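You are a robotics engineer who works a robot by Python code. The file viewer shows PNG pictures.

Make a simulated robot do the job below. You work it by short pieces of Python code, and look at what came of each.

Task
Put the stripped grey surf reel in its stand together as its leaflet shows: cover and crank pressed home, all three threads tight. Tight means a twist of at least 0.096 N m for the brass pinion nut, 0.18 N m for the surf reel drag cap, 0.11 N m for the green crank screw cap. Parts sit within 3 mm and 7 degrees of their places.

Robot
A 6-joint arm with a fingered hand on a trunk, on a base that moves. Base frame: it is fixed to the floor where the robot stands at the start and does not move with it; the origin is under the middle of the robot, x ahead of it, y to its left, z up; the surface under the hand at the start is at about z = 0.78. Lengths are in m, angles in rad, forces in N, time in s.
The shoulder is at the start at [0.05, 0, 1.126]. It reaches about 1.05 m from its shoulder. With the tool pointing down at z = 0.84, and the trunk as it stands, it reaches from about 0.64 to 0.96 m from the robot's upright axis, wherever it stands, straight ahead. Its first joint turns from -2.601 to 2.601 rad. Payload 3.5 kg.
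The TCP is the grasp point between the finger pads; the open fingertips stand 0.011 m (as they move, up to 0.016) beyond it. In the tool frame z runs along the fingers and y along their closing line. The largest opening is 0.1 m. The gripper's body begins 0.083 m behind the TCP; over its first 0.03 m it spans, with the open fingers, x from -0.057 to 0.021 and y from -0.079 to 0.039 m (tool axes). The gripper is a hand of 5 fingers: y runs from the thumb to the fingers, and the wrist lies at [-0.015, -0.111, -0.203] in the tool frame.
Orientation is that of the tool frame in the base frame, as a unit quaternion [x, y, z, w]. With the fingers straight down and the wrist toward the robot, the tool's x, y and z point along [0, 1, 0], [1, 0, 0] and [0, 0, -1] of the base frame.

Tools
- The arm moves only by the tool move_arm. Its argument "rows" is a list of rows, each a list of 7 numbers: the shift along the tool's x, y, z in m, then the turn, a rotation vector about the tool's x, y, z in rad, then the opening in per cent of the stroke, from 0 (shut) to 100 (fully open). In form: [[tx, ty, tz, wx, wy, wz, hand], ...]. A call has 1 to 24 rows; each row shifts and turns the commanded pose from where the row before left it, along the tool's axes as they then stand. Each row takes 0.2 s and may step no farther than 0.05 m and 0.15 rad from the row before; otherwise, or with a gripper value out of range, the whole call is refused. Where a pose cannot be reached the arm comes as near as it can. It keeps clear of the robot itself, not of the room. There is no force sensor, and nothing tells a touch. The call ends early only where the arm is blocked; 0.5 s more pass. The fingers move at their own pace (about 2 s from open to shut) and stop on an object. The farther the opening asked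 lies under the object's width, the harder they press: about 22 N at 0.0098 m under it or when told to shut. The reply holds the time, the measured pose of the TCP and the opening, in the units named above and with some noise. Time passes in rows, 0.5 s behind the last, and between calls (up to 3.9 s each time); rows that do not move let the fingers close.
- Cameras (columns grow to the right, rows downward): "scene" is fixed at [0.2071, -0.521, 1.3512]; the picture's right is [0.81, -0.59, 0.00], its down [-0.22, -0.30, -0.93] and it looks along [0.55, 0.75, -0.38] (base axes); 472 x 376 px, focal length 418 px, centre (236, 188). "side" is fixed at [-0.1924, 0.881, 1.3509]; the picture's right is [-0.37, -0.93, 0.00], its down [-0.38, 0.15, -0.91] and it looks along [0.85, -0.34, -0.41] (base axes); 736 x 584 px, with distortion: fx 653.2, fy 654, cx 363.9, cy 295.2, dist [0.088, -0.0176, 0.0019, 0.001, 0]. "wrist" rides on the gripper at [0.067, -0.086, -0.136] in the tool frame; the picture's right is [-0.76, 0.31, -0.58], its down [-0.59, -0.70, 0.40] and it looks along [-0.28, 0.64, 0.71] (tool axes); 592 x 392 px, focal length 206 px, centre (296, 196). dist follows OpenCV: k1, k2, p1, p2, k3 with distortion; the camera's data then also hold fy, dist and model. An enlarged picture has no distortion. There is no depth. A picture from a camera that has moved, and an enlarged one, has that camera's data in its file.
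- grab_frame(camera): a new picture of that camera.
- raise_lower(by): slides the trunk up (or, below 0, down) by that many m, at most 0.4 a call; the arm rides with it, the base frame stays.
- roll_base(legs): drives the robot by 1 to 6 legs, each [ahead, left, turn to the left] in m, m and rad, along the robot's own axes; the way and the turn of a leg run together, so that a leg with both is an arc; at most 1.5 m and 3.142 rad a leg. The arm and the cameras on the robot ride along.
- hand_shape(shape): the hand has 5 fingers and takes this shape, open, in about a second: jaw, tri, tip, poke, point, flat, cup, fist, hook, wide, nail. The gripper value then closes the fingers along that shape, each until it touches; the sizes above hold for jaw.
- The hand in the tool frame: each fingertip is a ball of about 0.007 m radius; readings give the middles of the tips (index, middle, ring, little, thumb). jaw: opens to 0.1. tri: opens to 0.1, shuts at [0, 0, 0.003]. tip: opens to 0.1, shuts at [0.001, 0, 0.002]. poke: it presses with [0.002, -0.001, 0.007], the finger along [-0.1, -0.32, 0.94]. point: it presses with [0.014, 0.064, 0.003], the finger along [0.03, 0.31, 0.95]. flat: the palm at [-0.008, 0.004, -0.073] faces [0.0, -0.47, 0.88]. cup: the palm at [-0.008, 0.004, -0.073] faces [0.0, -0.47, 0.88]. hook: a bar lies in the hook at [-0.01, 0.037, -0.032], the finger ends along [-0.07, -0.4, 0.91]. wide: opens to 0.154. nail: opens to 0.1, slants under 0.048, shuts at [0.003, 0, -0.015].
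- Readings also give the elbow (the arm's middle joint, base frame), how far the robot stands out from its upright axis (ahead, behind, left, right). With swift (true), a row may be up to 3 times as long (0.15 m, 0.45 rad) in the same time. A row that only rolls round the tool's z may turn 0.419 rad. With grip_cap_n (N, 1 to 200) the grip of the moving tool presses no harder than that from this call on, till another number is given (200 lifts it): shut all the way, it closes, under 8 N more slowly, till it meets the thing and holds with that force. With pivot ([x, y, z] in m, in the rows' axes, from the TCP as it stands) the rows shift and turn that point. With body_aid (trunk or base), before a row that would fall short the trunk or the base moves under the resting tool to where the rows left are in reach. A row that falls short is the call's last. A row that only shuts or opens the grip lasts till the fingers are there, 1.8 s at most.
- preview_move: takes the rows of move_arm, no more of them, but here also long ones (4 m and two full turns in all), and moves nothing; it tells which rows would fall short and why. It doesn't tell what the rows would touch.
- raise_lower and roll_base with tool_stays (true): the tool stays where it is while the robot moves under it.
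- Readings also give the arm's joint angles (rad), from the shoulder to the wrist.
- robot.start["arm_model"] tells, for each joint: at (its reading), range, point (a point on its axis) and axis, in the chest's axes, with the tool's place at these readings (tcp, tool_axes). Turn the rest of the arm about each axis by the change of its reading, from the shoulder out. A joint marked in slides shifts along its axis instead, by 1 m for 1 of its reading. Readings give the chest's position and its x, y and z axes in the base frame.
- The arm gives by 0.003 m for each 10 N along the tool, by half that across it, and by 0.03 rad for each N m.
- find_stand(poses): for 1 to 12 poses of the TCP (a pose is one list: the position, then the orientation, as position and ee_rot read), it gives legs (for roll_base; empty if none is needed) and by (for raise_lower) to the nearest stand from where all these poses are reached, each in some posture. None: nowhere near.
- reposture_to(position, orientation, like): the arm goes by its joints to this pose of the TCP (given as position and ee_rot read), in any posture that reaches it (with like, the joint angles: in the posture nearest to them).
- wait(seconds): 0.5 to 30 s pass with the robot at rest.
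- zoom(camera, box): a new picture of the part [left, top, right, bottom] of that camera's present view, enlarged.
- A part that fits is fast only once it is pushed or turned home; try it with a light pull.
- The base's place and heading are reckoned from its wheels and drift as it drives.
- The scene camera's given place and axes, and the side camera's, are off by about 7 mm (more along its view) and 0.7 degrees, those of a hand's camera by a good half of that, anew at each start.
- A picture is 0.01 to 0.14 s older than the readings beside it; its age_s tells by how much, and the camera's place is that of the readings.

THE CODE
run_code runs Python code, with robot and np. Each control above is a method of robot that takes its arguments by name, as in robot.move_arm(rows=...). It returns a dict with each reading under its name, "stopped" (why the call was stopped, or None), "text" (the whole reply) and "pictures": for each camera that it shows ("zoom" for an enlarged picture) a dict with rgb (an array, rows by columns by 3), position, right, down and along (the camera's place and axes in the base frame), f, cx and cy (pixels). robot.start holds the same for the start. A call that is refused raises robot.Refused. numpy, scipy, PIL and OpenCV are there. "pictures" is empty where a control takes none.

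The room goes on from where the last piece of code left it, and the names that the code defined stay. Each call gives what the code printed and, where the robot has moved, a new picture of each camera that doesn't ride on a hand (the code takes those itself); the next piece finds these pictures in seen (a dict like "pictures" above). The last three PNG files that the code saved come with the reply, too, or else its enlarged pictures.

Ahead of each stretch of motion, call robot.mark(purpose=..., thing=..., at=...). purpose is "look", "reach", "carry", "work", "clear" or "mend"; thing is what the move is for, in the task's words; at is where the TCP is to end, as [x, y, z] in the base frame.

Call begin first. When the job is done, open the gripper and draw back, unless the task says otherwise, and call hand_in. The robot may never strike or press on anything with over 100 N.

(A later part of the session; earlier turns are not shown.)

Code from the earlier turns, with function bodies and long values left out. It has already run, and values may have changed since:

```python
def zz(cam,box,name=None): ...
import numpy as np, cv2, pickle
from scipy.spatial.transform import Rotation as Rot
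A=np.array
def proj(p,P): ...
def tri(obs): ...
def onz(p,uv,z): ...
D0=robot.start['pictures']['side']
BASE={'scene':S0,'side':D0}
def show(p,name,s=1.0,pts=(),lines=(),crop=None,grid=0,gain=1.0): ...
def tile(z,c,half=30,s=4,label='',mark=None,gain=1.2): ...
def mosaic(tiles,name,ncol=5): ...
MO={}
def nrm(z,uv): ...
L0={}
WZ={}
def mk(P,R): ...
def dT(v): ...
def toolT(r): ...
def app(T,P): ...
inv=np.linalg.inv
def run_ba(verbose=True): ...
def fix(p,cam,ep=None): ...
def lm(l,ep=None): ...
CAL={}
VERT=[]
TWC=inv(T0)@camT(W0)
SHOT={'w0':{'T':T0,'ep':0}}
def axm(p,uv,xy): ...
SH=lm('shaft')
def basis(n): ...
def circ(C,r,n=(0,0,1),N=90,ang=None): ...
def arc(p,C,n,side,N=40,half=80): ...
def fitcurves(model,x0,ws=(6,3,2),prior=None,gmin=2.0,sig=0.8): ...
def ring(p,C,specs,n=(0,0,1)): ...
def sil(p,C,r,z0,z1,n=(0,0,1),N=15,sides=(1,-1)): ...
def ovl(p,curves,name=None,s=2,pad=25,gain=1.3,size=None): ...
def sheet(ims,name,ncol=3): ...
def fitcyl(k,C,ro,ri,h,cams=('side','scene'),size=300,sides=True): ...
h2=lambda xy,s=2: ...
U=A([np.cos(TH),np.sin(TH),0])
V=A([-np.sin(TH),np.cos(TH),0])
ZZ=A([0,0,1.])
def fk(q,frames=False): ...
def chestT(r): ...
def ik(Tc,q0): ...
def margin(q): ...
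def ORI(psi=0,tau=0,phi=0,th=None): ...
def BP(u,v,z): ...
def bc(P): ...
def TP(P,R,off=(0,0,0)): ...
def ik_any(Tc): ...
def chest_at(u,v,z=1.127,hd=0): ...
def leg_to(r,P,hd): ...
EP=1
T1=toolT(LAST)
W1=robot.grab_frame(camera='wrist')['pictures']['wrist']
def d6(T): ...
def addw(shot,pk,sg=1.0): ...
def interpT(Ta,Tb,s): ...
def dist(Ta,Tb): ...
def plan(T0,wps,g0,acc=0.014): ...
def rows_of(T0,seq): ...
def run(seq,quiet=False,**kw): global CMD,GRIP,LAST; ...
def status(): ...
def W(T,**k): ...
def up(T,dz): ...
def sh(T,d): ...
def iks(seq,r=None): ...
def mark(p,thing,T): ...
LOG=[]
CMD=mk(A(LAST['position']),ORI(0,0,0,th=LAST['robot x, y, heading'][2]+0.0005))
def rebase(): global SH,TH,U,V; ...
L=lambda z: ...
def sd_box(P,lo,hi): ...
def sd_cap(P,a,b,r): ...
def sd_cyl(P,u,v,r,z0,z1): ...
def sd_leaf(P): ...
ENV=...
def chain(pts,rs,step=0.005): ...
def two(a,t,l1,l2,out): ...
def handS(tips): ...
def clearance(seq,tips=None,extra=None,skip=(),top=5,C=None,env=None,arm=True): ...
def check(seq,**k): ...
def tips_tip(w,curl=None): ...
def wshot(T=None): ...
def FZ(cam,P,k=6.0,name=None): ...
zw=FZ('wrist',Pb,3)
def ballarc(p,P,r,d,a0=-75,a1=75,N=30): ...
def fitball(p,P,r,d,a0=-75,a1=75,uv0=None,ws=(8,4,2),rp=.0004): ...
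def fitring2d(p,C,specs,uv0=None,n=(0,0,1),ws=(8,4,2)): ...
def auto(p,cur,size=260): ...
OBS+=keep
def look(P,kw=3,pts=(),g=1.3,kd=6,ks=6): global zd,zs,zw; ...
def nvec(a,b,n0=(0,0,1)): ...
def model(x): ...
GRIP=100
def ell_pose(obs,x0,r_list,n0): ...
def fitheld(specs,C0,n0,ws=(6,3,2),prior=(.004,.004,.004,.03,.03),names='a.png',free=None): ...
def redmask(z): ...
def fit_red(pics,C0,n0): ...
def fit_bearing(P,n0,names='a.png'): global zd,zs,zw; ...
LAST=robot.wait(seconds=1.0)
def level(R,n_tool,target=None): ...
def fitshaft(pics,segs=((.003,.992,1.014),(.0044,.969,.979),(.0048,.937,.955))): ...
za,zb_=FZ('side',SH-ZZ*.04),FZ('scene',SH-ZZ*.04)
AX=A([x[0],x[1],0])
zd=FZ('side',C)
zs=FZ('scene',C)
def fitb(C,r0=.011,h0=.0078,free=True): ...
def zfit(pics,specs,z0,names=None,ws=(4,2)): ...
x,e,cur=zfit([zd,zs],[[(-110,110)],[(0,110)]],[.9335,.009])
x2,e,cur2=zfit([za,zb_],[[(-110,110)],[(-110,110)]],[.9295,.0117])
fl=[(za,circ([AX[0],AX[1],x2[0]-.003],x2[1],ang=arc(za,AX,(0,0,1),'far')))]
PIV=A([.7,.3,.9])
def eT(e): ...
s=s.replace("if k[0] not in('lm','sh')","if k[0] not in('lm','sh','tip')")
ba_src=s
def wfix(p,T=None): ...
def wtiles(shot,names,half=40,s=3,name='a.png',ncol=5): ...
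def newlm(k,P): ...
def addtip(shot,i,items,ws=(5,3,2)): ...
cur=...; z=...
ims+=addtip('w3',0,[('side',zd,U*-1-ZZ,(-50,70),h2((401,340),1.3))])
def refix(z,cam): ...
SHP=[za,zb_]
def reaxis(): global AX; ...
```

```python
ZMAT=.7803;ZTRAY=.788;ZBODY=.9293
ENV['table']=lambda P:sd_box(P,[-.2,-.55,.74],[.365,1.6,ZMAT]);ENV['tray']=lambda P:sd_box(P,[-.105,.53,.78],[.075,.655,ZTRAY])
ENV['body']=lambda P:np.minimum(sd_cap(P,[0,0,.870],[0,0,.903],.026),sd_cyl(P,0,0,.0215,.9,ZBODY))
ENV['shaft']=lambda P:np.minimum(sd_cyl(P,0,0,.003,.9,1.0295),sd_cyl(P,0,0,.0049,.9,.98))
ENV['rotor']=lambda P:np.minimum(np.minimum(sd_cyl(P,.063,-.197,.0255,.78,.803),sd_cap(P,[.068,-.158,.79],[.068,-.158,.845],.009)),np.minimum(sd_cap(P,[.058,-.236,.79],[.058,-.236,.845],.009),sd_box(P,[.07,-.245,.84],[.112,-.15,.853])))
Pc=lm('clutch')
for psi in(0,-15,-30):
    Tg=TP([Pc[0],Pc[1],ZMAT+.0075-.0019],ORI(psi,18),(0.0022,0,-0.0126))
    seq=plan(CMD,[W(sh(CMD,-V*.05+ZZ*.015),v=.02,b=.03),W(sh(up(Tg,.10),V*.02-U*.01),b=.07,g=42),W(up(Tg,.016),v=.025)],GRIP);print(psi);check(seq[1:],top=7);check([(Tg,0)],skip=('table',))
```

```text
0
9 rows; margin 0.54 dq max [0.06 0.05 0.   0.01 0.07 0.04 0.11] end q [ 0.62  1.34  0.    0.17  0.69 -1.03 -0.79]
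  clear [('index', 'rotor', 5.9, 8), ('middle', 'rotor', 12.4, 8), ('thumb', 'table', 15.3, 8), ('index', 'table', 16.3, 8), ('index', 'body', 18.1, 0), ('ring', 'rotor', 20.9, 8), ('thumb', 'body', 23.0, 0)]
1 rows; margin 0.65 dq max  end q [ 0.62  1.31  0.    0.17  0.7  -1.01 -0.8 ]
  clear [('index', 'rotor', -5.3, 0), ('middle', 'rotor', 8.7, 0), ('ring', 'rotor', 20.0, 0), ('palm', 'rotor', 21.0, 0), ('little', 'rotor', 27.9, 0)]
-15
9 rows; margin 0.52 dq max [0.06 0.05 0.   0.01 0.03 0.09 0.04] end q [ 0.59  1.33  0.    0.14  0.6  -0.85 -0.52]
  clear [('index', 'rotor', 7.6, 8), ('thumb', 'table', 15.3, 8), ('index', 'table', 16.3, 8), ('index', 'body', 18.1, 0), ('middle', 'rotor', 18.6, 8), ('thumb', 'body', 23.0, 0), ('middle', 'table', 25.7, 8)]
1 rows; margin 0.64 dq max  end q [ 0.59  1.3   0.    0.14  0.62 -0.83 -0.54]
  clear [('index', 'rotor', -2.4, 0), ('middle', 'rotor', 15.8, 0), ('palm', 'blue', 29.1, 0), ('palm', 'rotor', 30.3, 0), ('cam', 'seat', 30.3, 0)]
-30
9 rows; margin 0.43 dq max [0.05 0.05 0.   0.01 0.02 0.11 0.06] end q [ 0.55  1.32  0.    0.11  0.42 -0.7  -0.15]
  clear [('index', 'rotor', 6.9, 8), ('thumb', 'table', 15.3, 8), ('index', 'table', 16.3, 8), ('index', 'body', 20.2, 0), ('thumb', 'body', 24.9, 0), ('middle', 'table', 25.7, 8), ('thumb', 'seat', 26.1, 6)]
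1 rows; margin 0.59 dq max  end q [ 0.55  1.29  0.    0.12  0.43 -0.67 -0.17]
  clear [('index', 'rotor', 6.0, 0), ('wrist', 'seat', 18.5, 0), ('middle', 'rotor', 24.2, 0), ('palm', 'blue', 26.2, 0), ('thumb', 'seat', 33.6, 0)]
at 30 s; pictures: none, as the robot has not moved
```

```python
Tg=TP([Pc[0],Pc[1],ZMAT+.0075-.0019],ORI(-32,18),(0.0022,0,-0.0126))
seq=plan(CMD,[W(sh(CMD,-V*.05+ZZ*.015),v=.02,b=.03),W(sh(up(Tg,.11),-U*.005),b=.07,g=40),W(up(Tg,.016),v=.025)],GRIP,acc=.01);check(seq,top=6)
mark('reach','clutch',Tg);run(seq)
look(Pc+ZZ*.012,kw=3,pts=[Pc]+list(app(CMD,A(LAST['fingertips'])[[0,4]])))
```

```text
12 rows; margin 0.46 dq max [0.04 0.05 0.   0.01 0.02 0.09 0.06] end q [ 0.54  1.32  0.    0.11  0.38 -0.68 -0.1 ]
  clear [('index', 'body', 3.5, 0), ('index', 'rotor', 7.2, 11), ('thumb', 'body', 9.8, 0), ('palm', 'shaft', 12.3, 0), ('thumb', 'shaft', 13.7, 0), ('middle', 'shaft', 14.8, 0)]
t 32.9 bench [-0.0087 -0.1926  0.7916] err mm [-1.5 -1.8  2.4] rot [-0.0042  0.0021  0.0002] w 0.04 chest z 1.1266
   tips [[0.0022, 0.0275, -0.0146], [-0.0091, -0.0117, -0.0328], [-0.0239, -0.0172, -0.0414], [-0.0334, -0.0157, -0.0484], [0.0019, -0.0287, -0.014]] q [0.546, 1.321, 0.0, 0.108, 0.38, -0.682, -0.096]
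at 33 s; pictures: scene, side, a.png, b.png, c.png
```

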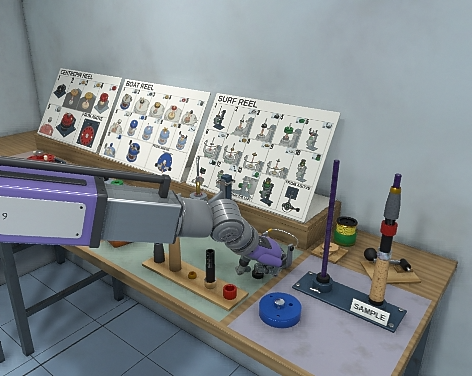

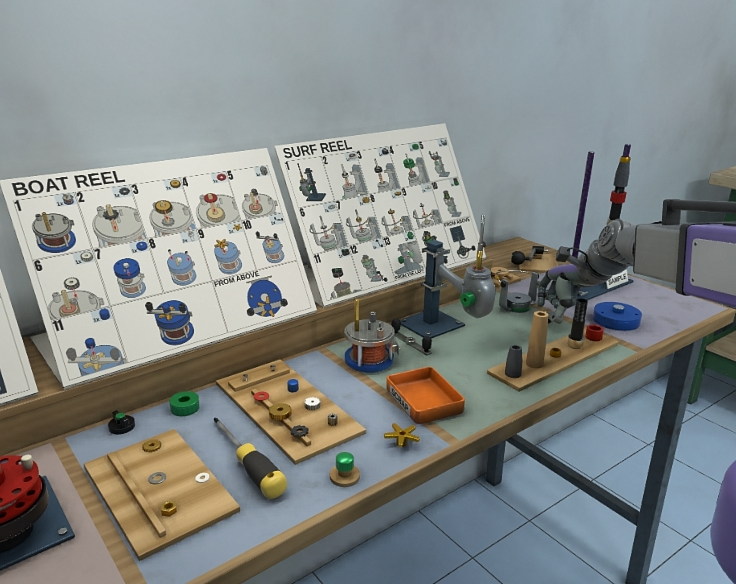

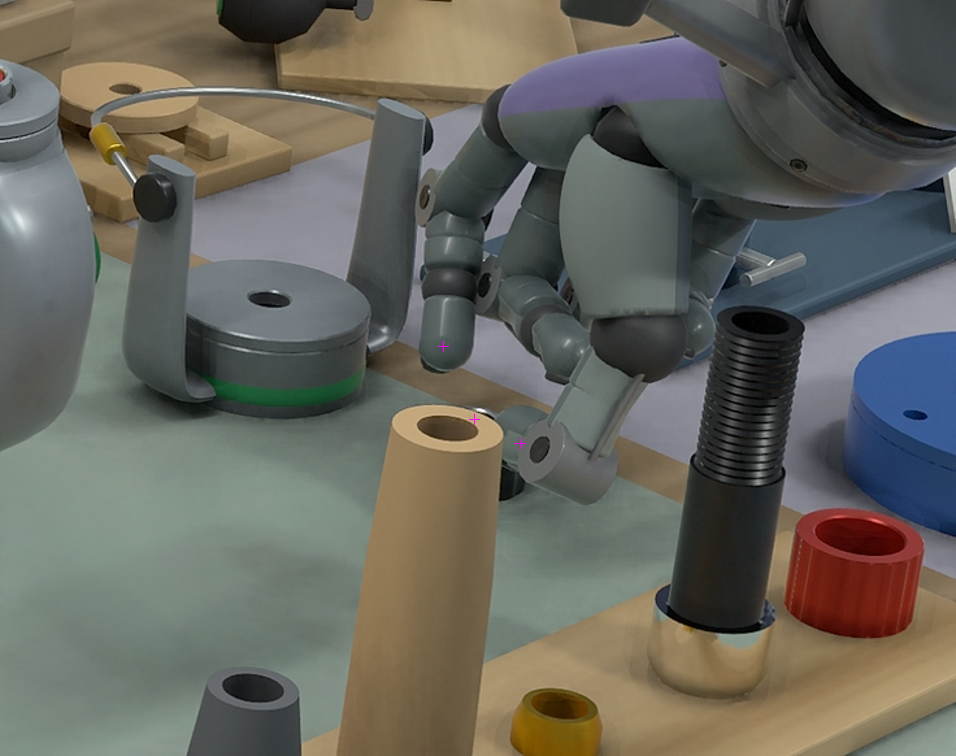

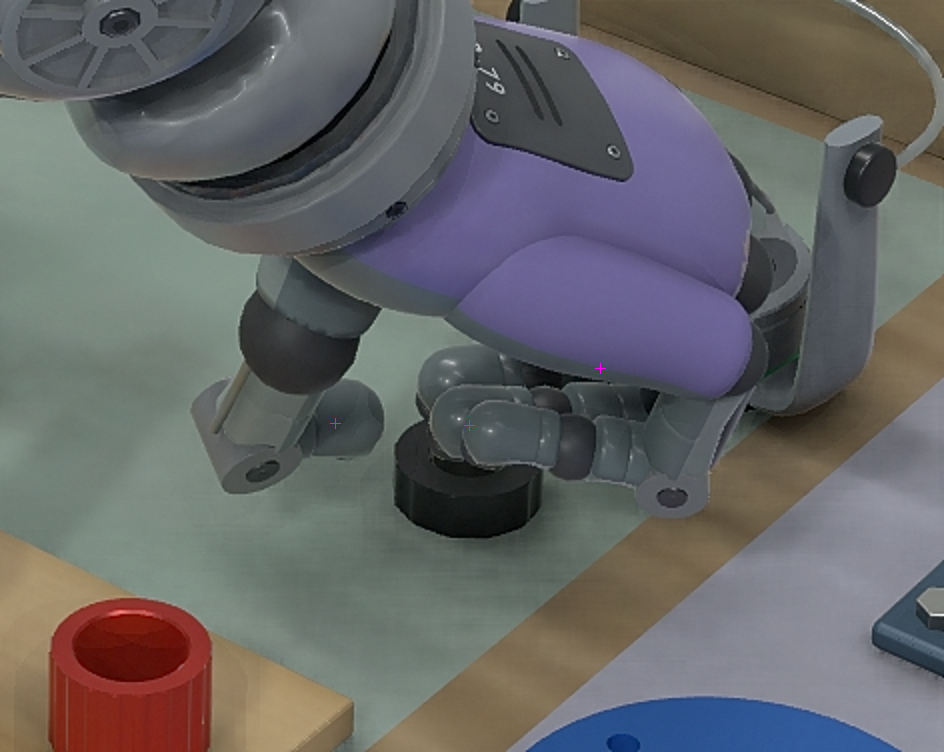

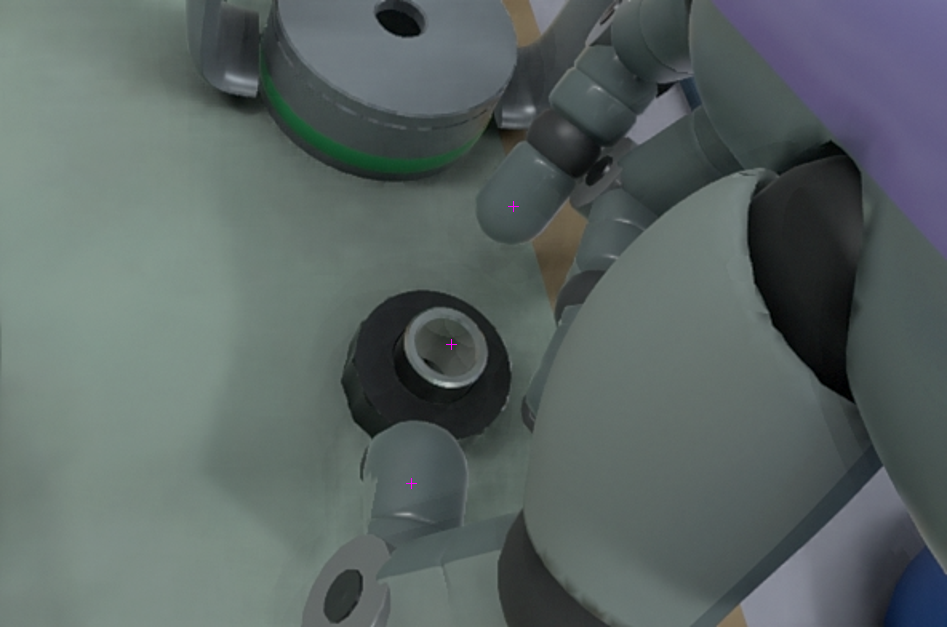

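```python
c,rr,cur=fitring2d(zw,Pc,[(.007,0,'all')],uv0=h2((446,347),1.6),ws=(3,2));Pw=onz(zw,c,Pc[2]+0.0);print(bc(Pw),bc(Pc),rr)
SHOT['w4']={'T':CMD.copy(),'ep':1};OBS.append(('wrist','w4','clutch',nrm(zw,c),.7/zw['f']));OBS.append(('wrist','w4','rotor',nrm(zw,h2((401,17),1.6)),1/zw['f']))
addtip('w4',0,[('side',zd,-ZZ-U*.5,(-80,-10),h2((447,342),1.3))])
d=(Pw-Pc)*.7;d[2]=-.0005
Tg=sh(Tg,d)
seq=plan(CMD,[W(up(Tg,.008),v=.008,b=.004),W(Tg,v=.005)],GRIP,acc=.008)+[(Tg,GRIP),(Tg,0)]
run(seq,grip_cap_n=8)
mark('carry','clutch',BP(0,0,.925))
run([(up(CMD,d),0) for d in (.004,.012,.020,.028)])
look(Pc+ZZ*.028,kw=4)
```

```text
[-0.0079 -0.1919  0.796 ] [-0.0077 -0.1929  0.796 ] 1.0650162514306731
side tip px off [ 1.9134 -2.2656]
t 34.6 bench [-0.0089 -0.1907  0.7742] err mm [-1.9 -0.6  1.5] rot [-0.0042  0.0021  0.0002] w 0.0285 chest z 1.1266
   tips [[0.0026, 0.0204, -0.0142], [-0.0091, -0.0117, -0.0328], [-0.0239, -0.0172, -0.0414], [-0.0334, -0.0157, -0.0484], [0.0019, -0.0224, -0.0156]] q [0.545, 1.293, 0.0, 0.113, 0.393, -0.658, -0.112]
t 35.8 bench [-0.0089 -0.1895  0.8024] err mm [-2.3  0.6  1.7] rot [-0.0042  0.0021  0.0002] w 0.0245 chest z 1.1266
   tips [[0.0027, 0.019, -0.0143], [-0.0092, -0.0156, -0.0424], [-0.0226, -0.0187, -0.0488], [-0.032, -0.0176, -0.0575], [0.002, -0.0212, -0.0146]] q [0.545, 1.339, 0.0, 0.106, 0.37, -0.7, -0.084]
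at 36 s; pictures: scene, side, a.png, b.png, c.png
```

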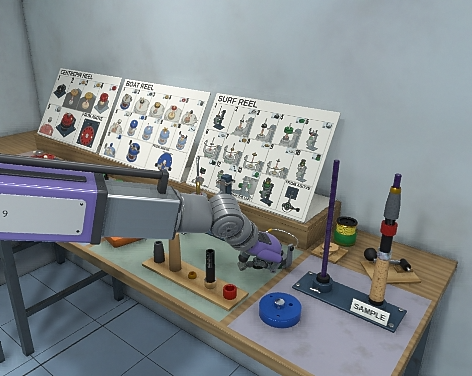

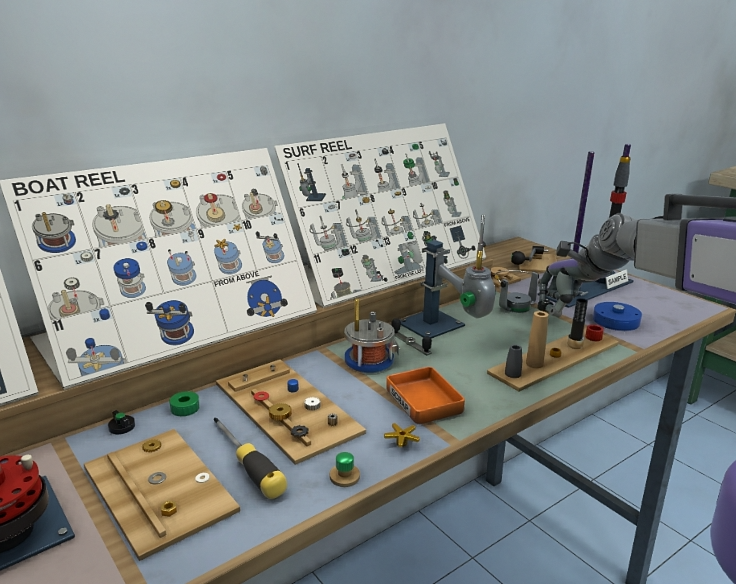

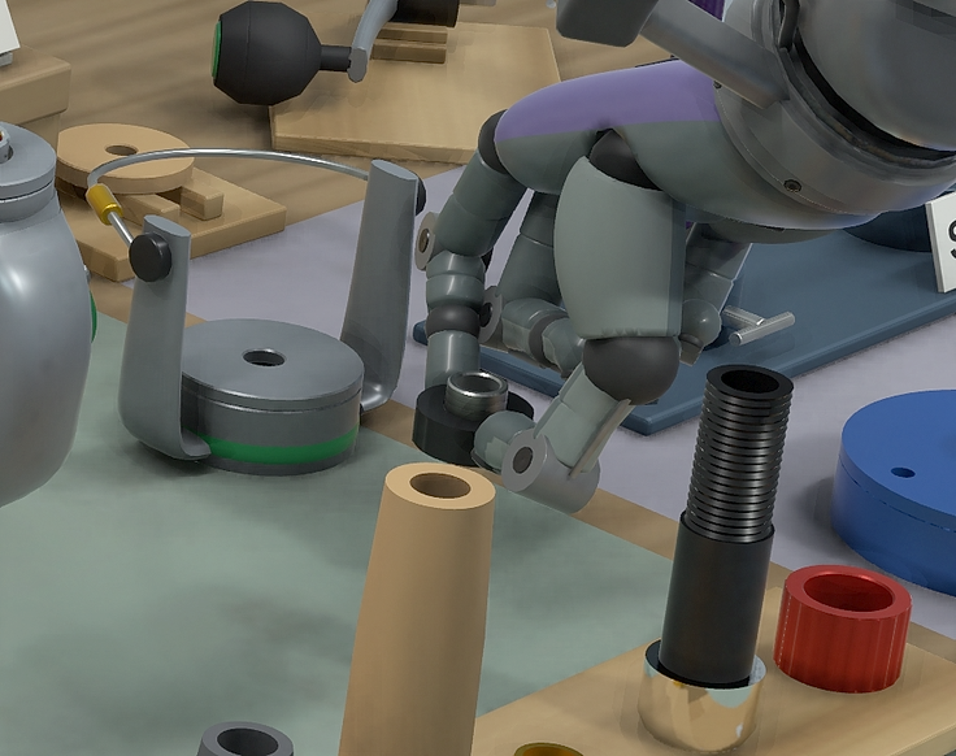

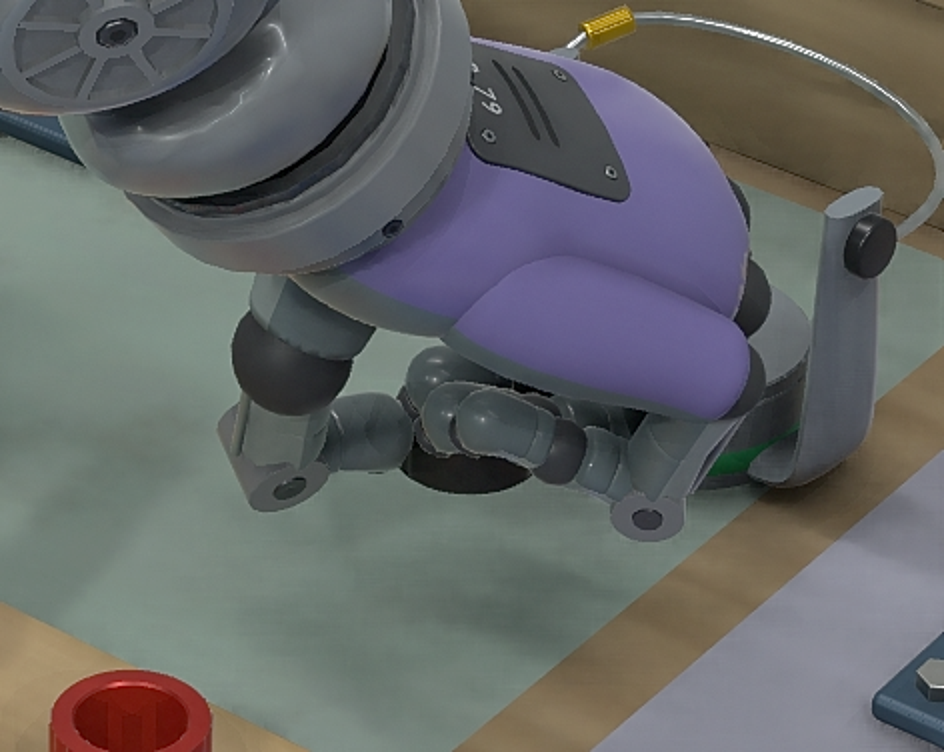

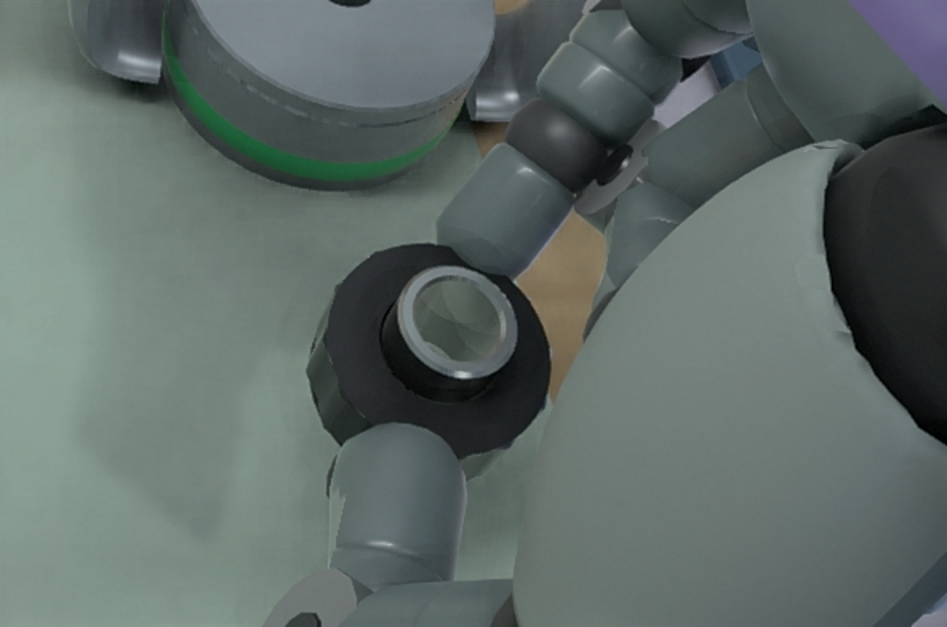

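```python
C0,e=tri([(zd,h2((477,382),1.3)),(zw,h2((457,322),1.6))]);print(bc(C0),e)
C,n,e=fitheld([(zw,[(.0074,0,'all'),(.0143,-.0065,[(-150,-30),(60,130)])]),(zd,[(.0074,0,'far'),(.0143,-.0162,[(-85,-10)]),(.0143,-.0065,[(-130,-30)])],[(.0143,-.008,-.015,(-1,))]),(zs,[(.0143,-.0162,[(-60,60)])])],C0,ZZ,ws=(4,2))
print(bc(C),'n',n@U,n@V,e)
Ct=app(inv(CMD),C);nt=CMD[:3,:3].T@n;print(Ct,nt)
Rp=level(ORI(0,18),nt);Tp=TP(A([AX[0],AX[1],SH[2]+.0162+.006]),Rp,Ct)
held=[[*(Ct-nt*.011),.0155]]
check([(up(Tp,-d),0) for d in (0,.03,.06,.09,.102)],top=6)
seq=plan(CMD,[W(sh(up(CMD,.12),-U*.02+V*.02),b=.08),W(sh(up(Tp,.03),-V*.07),b=.07),W(up(Tp,.018),b=.02,v=.03),W(Tp,v=.012)],GRIP,acc=.01);check(seq,extra=held)
```

```text
[-0.0083 -0.191   0.8235] [7.096755963436869e-05, 7.096755963414031e-05]
[-0.0075 -0.1917  0.8223] n -0.024023685778801394 0.033173729493171294 0.4351159725274926
[ 0.0056  0.     -0.0209] [ 0.3234 -0.038  -0.9455]
5 rows; margin 0.38 dq max [0.   0.05 0.   0.   0.01 0.05 0.03] end q [ 0.32  1.56  0.    0.08  0.5  -1.08 -0.34]
  clear [('palm', 'shaft', 3.4, 4), ('index', 'body', 5.1, 4), ('thumb', 'body', 6.4, 4), ('middle', 'shaft', 6.5, 3), ('index', 'shaft', 6.5, 3), ('thumb', 'shaft', 9.2, 3)]
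13 rows; margin 0.36 dq max [0.05 0.07 0.   0.01 0.05 0.1  0.08] end q [ 0.32  1.74  0.    0.08  0.47 -1.24 -0.24]
  clear [('held', 'shaft', -4.5, 12), ('index', 'shaft', 13.9, 12), ('index', 'rotor', 15.0, 0), ('thumb', 'shaft', 16.9, 12), ('held', 'table', 23.6, 0)]
at 36 s; pictures: a.png
```

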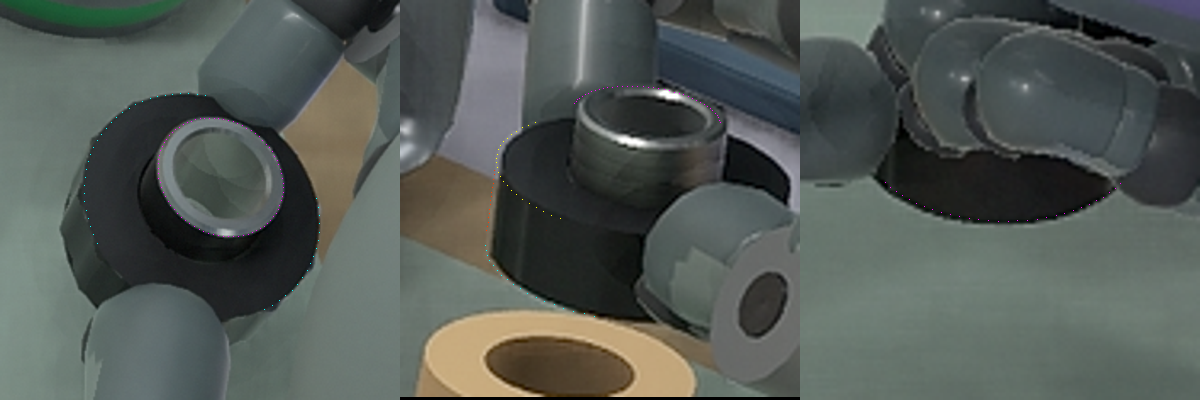

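```python
run(seq);C=app(CMD,Ct)
def fitclutch(C,names='a.png',top=True):
    global zd,zs
    zd=FZ('side',C);zs=FZ('scene',C)
    def model(x):
        n=nvec(x[3],x[4]);C=x[:3];out=[]
        out+=ring(zd,C,[(x[5],-x[6],[(-88,-25),(25,60)])]+([(.0073,0,[(110,250)])] if top else []),n)+sil(zd,C,x[5],-.009,-.015,n,sides=(-1,))+sil(zd,C,.0073,-.001,-.004,n,N=6)
        out+=ring(zs,C,[(x[5],-x[6],[(-60,-25),(25,88)])],n)+sil(zs,C,x[5],-.009,-.015,n,sides=(1,))+sil(zs,C,.0073,-.001,-.004,n,N=6)
        return out
    x,e=fitcurves(model,[*C,0,0,.0145,.0165],ws=(5,3,2),prior=[.003]*3+[.005,.005,.0005,.0005]);cur=model(x)
    sheet([auto(z,[c for c in cur if c[0] is z],600) for z in (zd,zs)],names);C=x[:3];n=nvec(x[3],x[4]);o=(C-n*.012-AX)*1000
    print(bc(C),'n',n@U,n@V,x[5:],e,'off mm',(o@U).round(2),(o@V).round(2));return C,n
print(bc(C));C,n=fitclutch(C)
```

```text
t 38.8 bench [-0.0019  0.0031  1.0321] err mm [-1.4  1.3  2.1] rot [-0.0044 -0.0016 -0.005 ] w 0.0239 chest z 1.1266
   tips [[0.0016, 0.0193, -0.0139], [-0.0083, -0.0156, -0.0442], [-0.0235, -0.0192, -0.0508], [-0.0309, -0.0168, -0.0587], [0.0024, -0.0195, -0.0149]] q [0.323, 1.745, 0.0, 0.084, 0.461, -1.243, -0.237]
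[-0.0001 -0.      1.0515]
[0.0015 0.0003 1.0522] n 0.021637855959090745 -0.009516739705964042 [0.0143 0.0162] 0.2742763530454378 off mm 1.34 0.47
at 39 s; pictures: scene, side, a.png
```

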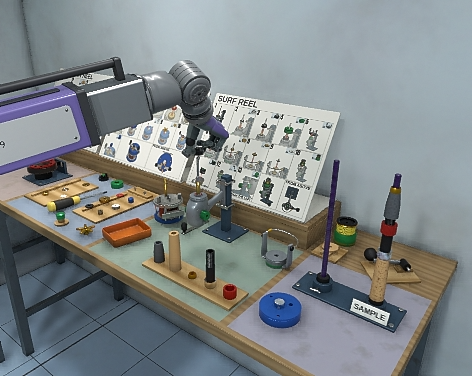

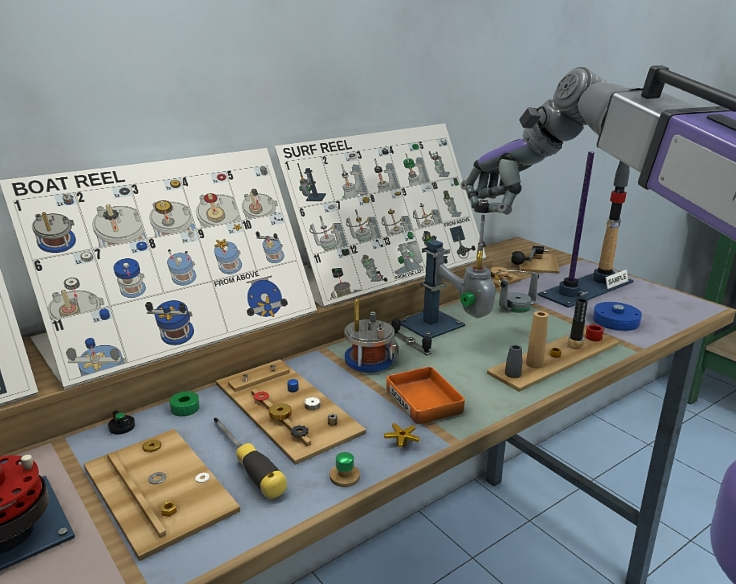

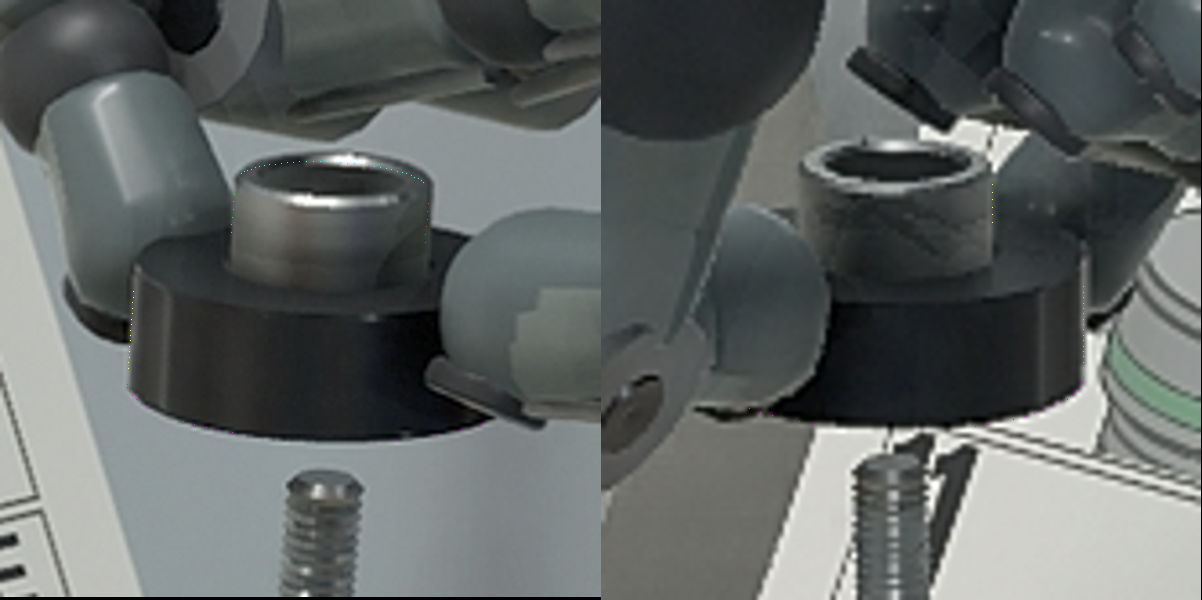

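```python
def place_pose(C,n,z,mid=0.0,f=1.0):
    """pose that levels the held part and puts its point C on the shaft at height z"""
    Ct=app(inv(CMD),C-n*mid);nt=CMD[:3,:3].T@(n*f+ZZ*(1-f));nt/=np.linalg.norm(nt)
    return TP(A([AX[0],AX[1],z-mid]),level(CMD[:3,:3],nt),Ct)
def slide(Tn,first=.004,v1=.012,v2=.007,slow=.05):
    dz=CMD[2,3]-Tn[2,3];w=[W(up(Tn,dz-first),v=.004,b=.002)]
    if dz-first>slow+.01: w.append(W(up(Tn,slow),v=v1,b=.008))
    return plan(CMD,w+[W(Tn,v=v2)],GRIP,acc=.005)
Tn=place_pose(C,n,.9332+.0162+.0004,mid=.010,f=.8)
seq=slide(Tn,slow=.056);check(seq);Ct=app(inv(CMD),C);run(seq)
C=app(CMD,Ct);print(bc(C));look(C,kw=4)
```

```text
14 rows; margin 0.36 dq max [0.   0.02 0.   0.   0.   0.02 0.01] end q [ 0.32  1.55  0.    0.07  0.51 -1.06 -0.35]
  clear [('palm', 'shaft', 2.9, 13), ('index', 'body', 4.3, 13), ('index', 'shaft', 5.5, 12), ('middle', 'shaft', 5.9, 10), ('thumb', 'body', 6.0, 13)]
t 42.1 bench [-0.0033  0.0002  0.9285] err mm [-1. -1.  1.] rot [ 0.0014  0.0044 -0.0044] w 0.0094 chest z 1.1266
   tips [[0.004, 0.0108, -0.0172], [-0.0083, -0.0155, -0.0471], [-0.0222, -0.0194, -0.0542], [-0.0323, -0.017, -0.0599], [0.0031, -0.0114, -0.0184]] q [0.328, 1.56, 0.0, 0.072, 0.508, -1.068, -0.342]
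[-0.     -0.      0.9498]
at 42 s; pictures: scene, side, a.png, b.png, c.png
```

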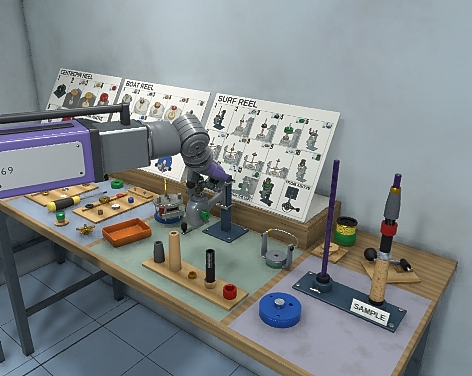

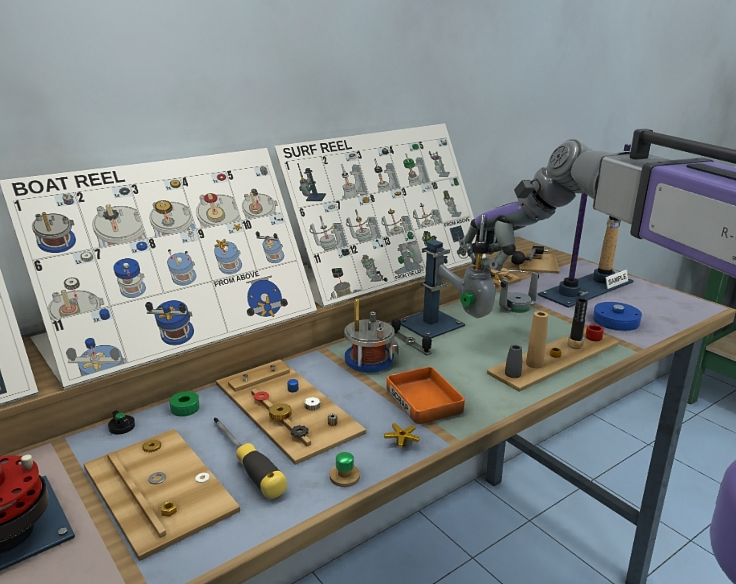

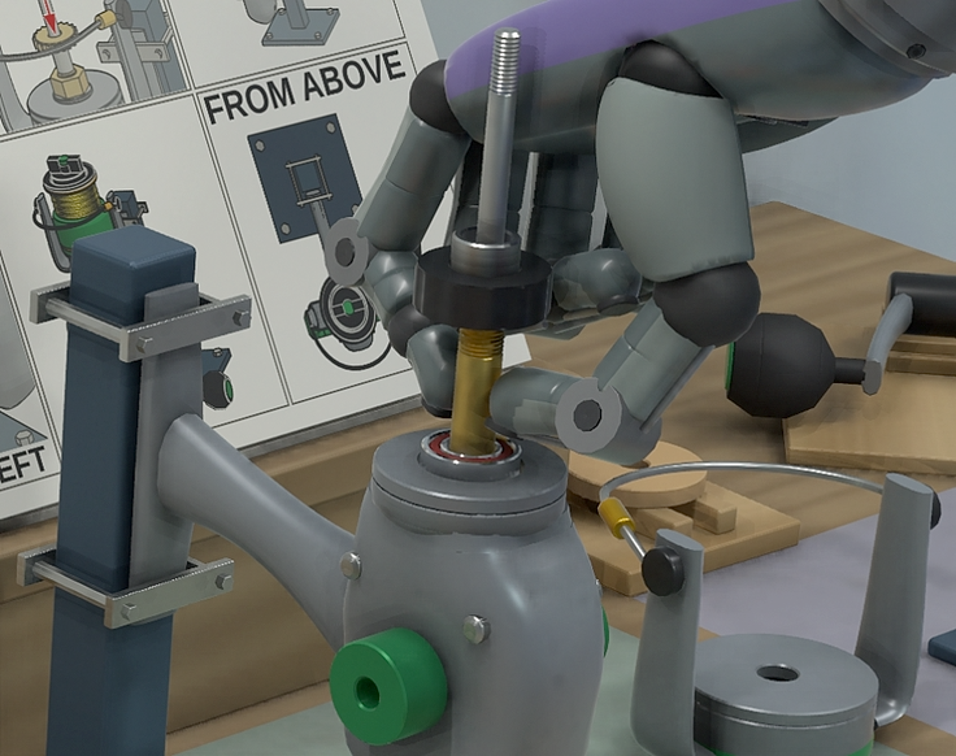

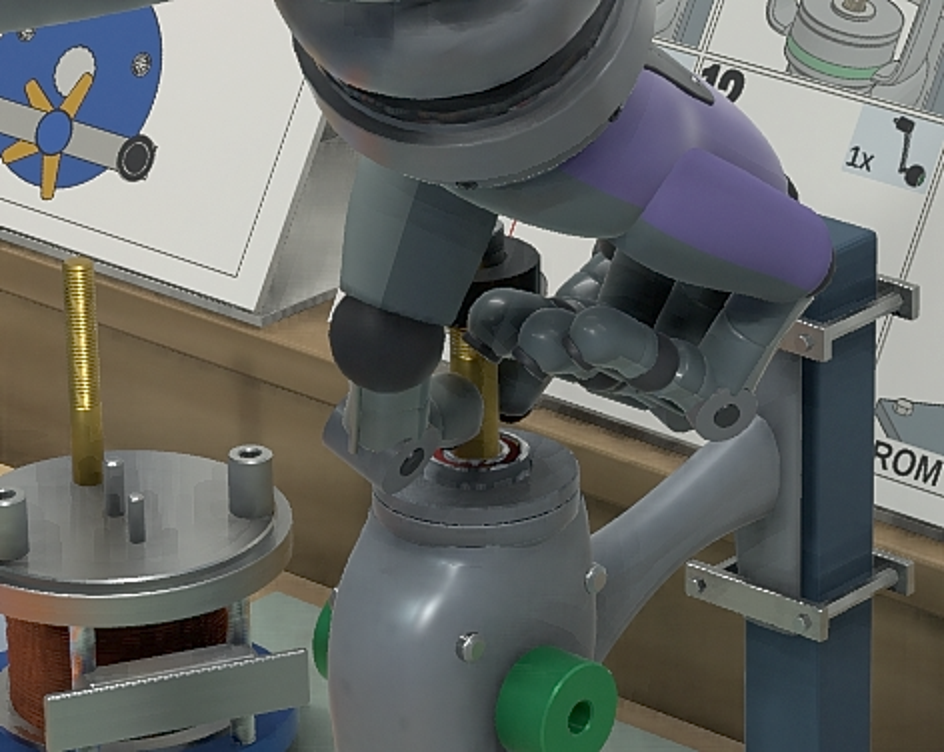

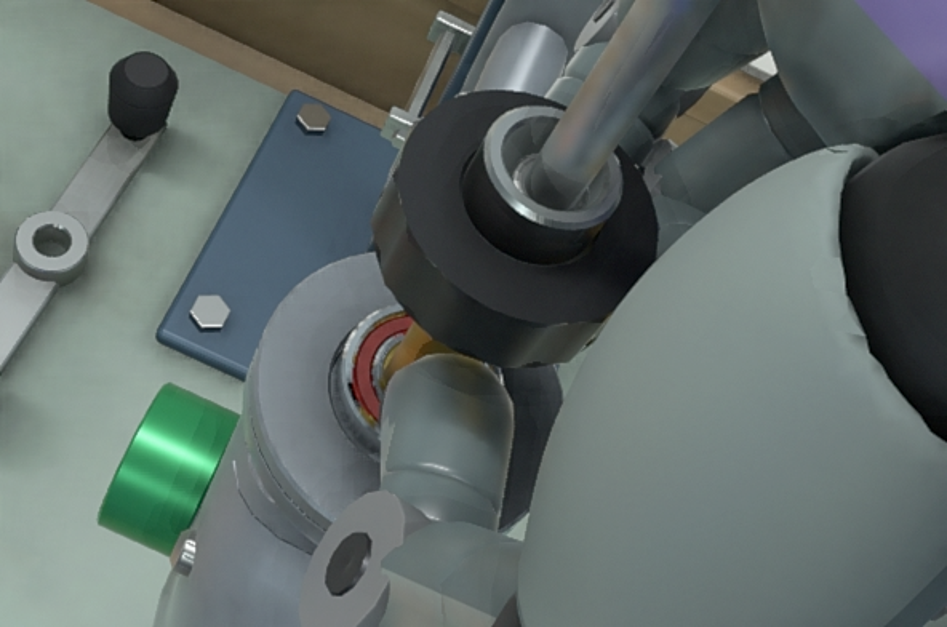

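```python
mark('mend','clutch',CMD)
C0,e=tri([(zd,h2((486,238),1.3)),(zw,h2((553,166),1.6))]);print(bc(C0),e)
C,n,e=fitheld([(zw,[(.0073,0,[(-120,120)]),(.0143,-.0065,[(-150,60)]),(.0143,-.0162,[(-80,40)])]),(zd,[(.0073,0,[(-150,150)]),(.0143,-.0162,[(-85,85)])],[(.0143,-.008,-.015,(-1,1))]),(zs,[(.0143,-.0065,[(60,130)])],[(.0143,-.008,-.012,(1,))])],C0,ZZ,ws=(4,2))
print(bc(C),'n',n@U,n@V,e,'bottom',bc(C-n*.0162))
print(bc(app(CMD,A(LAST['fingertips']))))
show(zd,'b.png',5,crop=[290,150,470,300],gain=1.6)
```

```text
[-0.0015  0.0023  0.9828] [0.0005429343380112477, 0.0005429343380111332]
[-0.0024  0.0022  0.9833] n -0.021131958925858722 -0.009540237580025045 0.4651926040902363 bottom [-0.0021  0.0024  0.9671]
[[ 0.0091 -0.0007  0.9449]
 [-0.0167 -0.0218  0.9699]
 [-0.0206 -0.0373  0.9723]
 [-0.0181 -0.0487  0.9745]
 [-0.0131 -0.0019  0.9462]]
at 42 s; pictures: a.png, b.png
```

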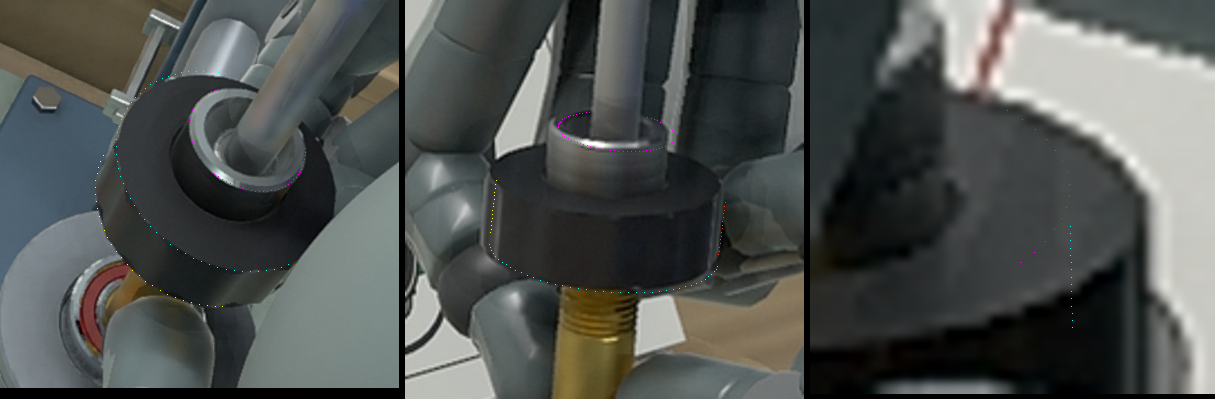

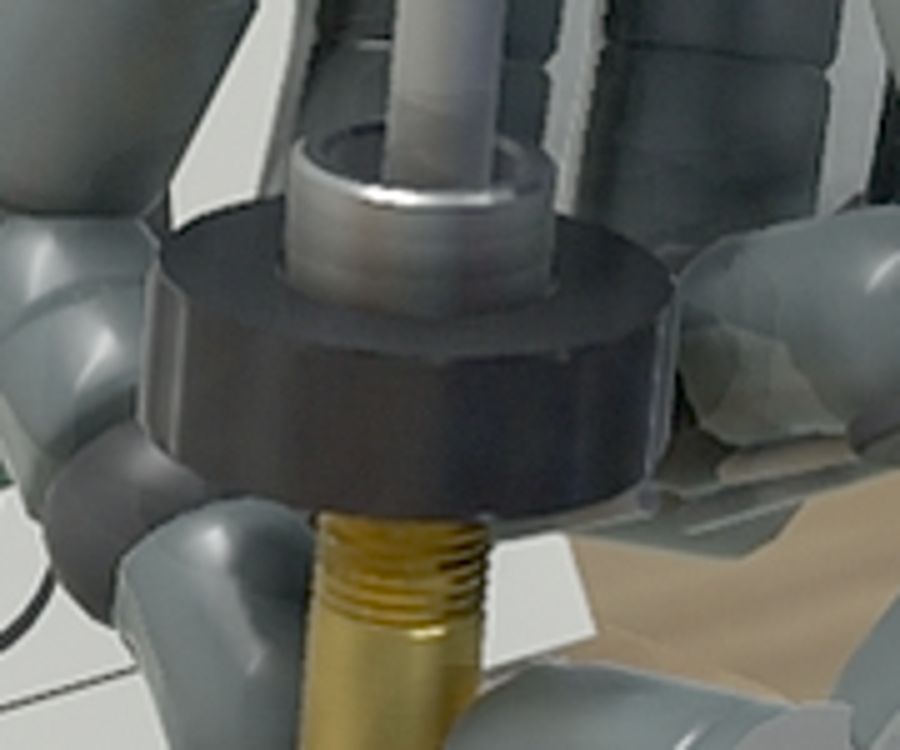

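```python
run([(CMD,25),(sh(CMD,-V*.004),42),(sh(CMD,-V*.009),42),(sh(CMD,-V*.009),42)])
look(BP(0,0,.96),kw=4)
```

```text
t 44.4 bench [-0.0037 -0.0072  0.9274] err mm [-1.7  0.4 -0.1] rot [ 0.0031  0.0028 -0.0019] w 0.0409 chest z 1.1266
   tips [[0.0022, 0.0285, -0.0149], [-0.0094, -0.0125, -0.0323], [-0.0225, -0.0161, -0.0416], [-0.033, -0.016, -0.0487], [0.0024, -0.0278, -0.0129]] q [0.342, 1.559, 0.0, 0.073, 0.515, -1.073, -0.36]
at 44 s; pictures: scene, side, a.png, b.png, c.png
```

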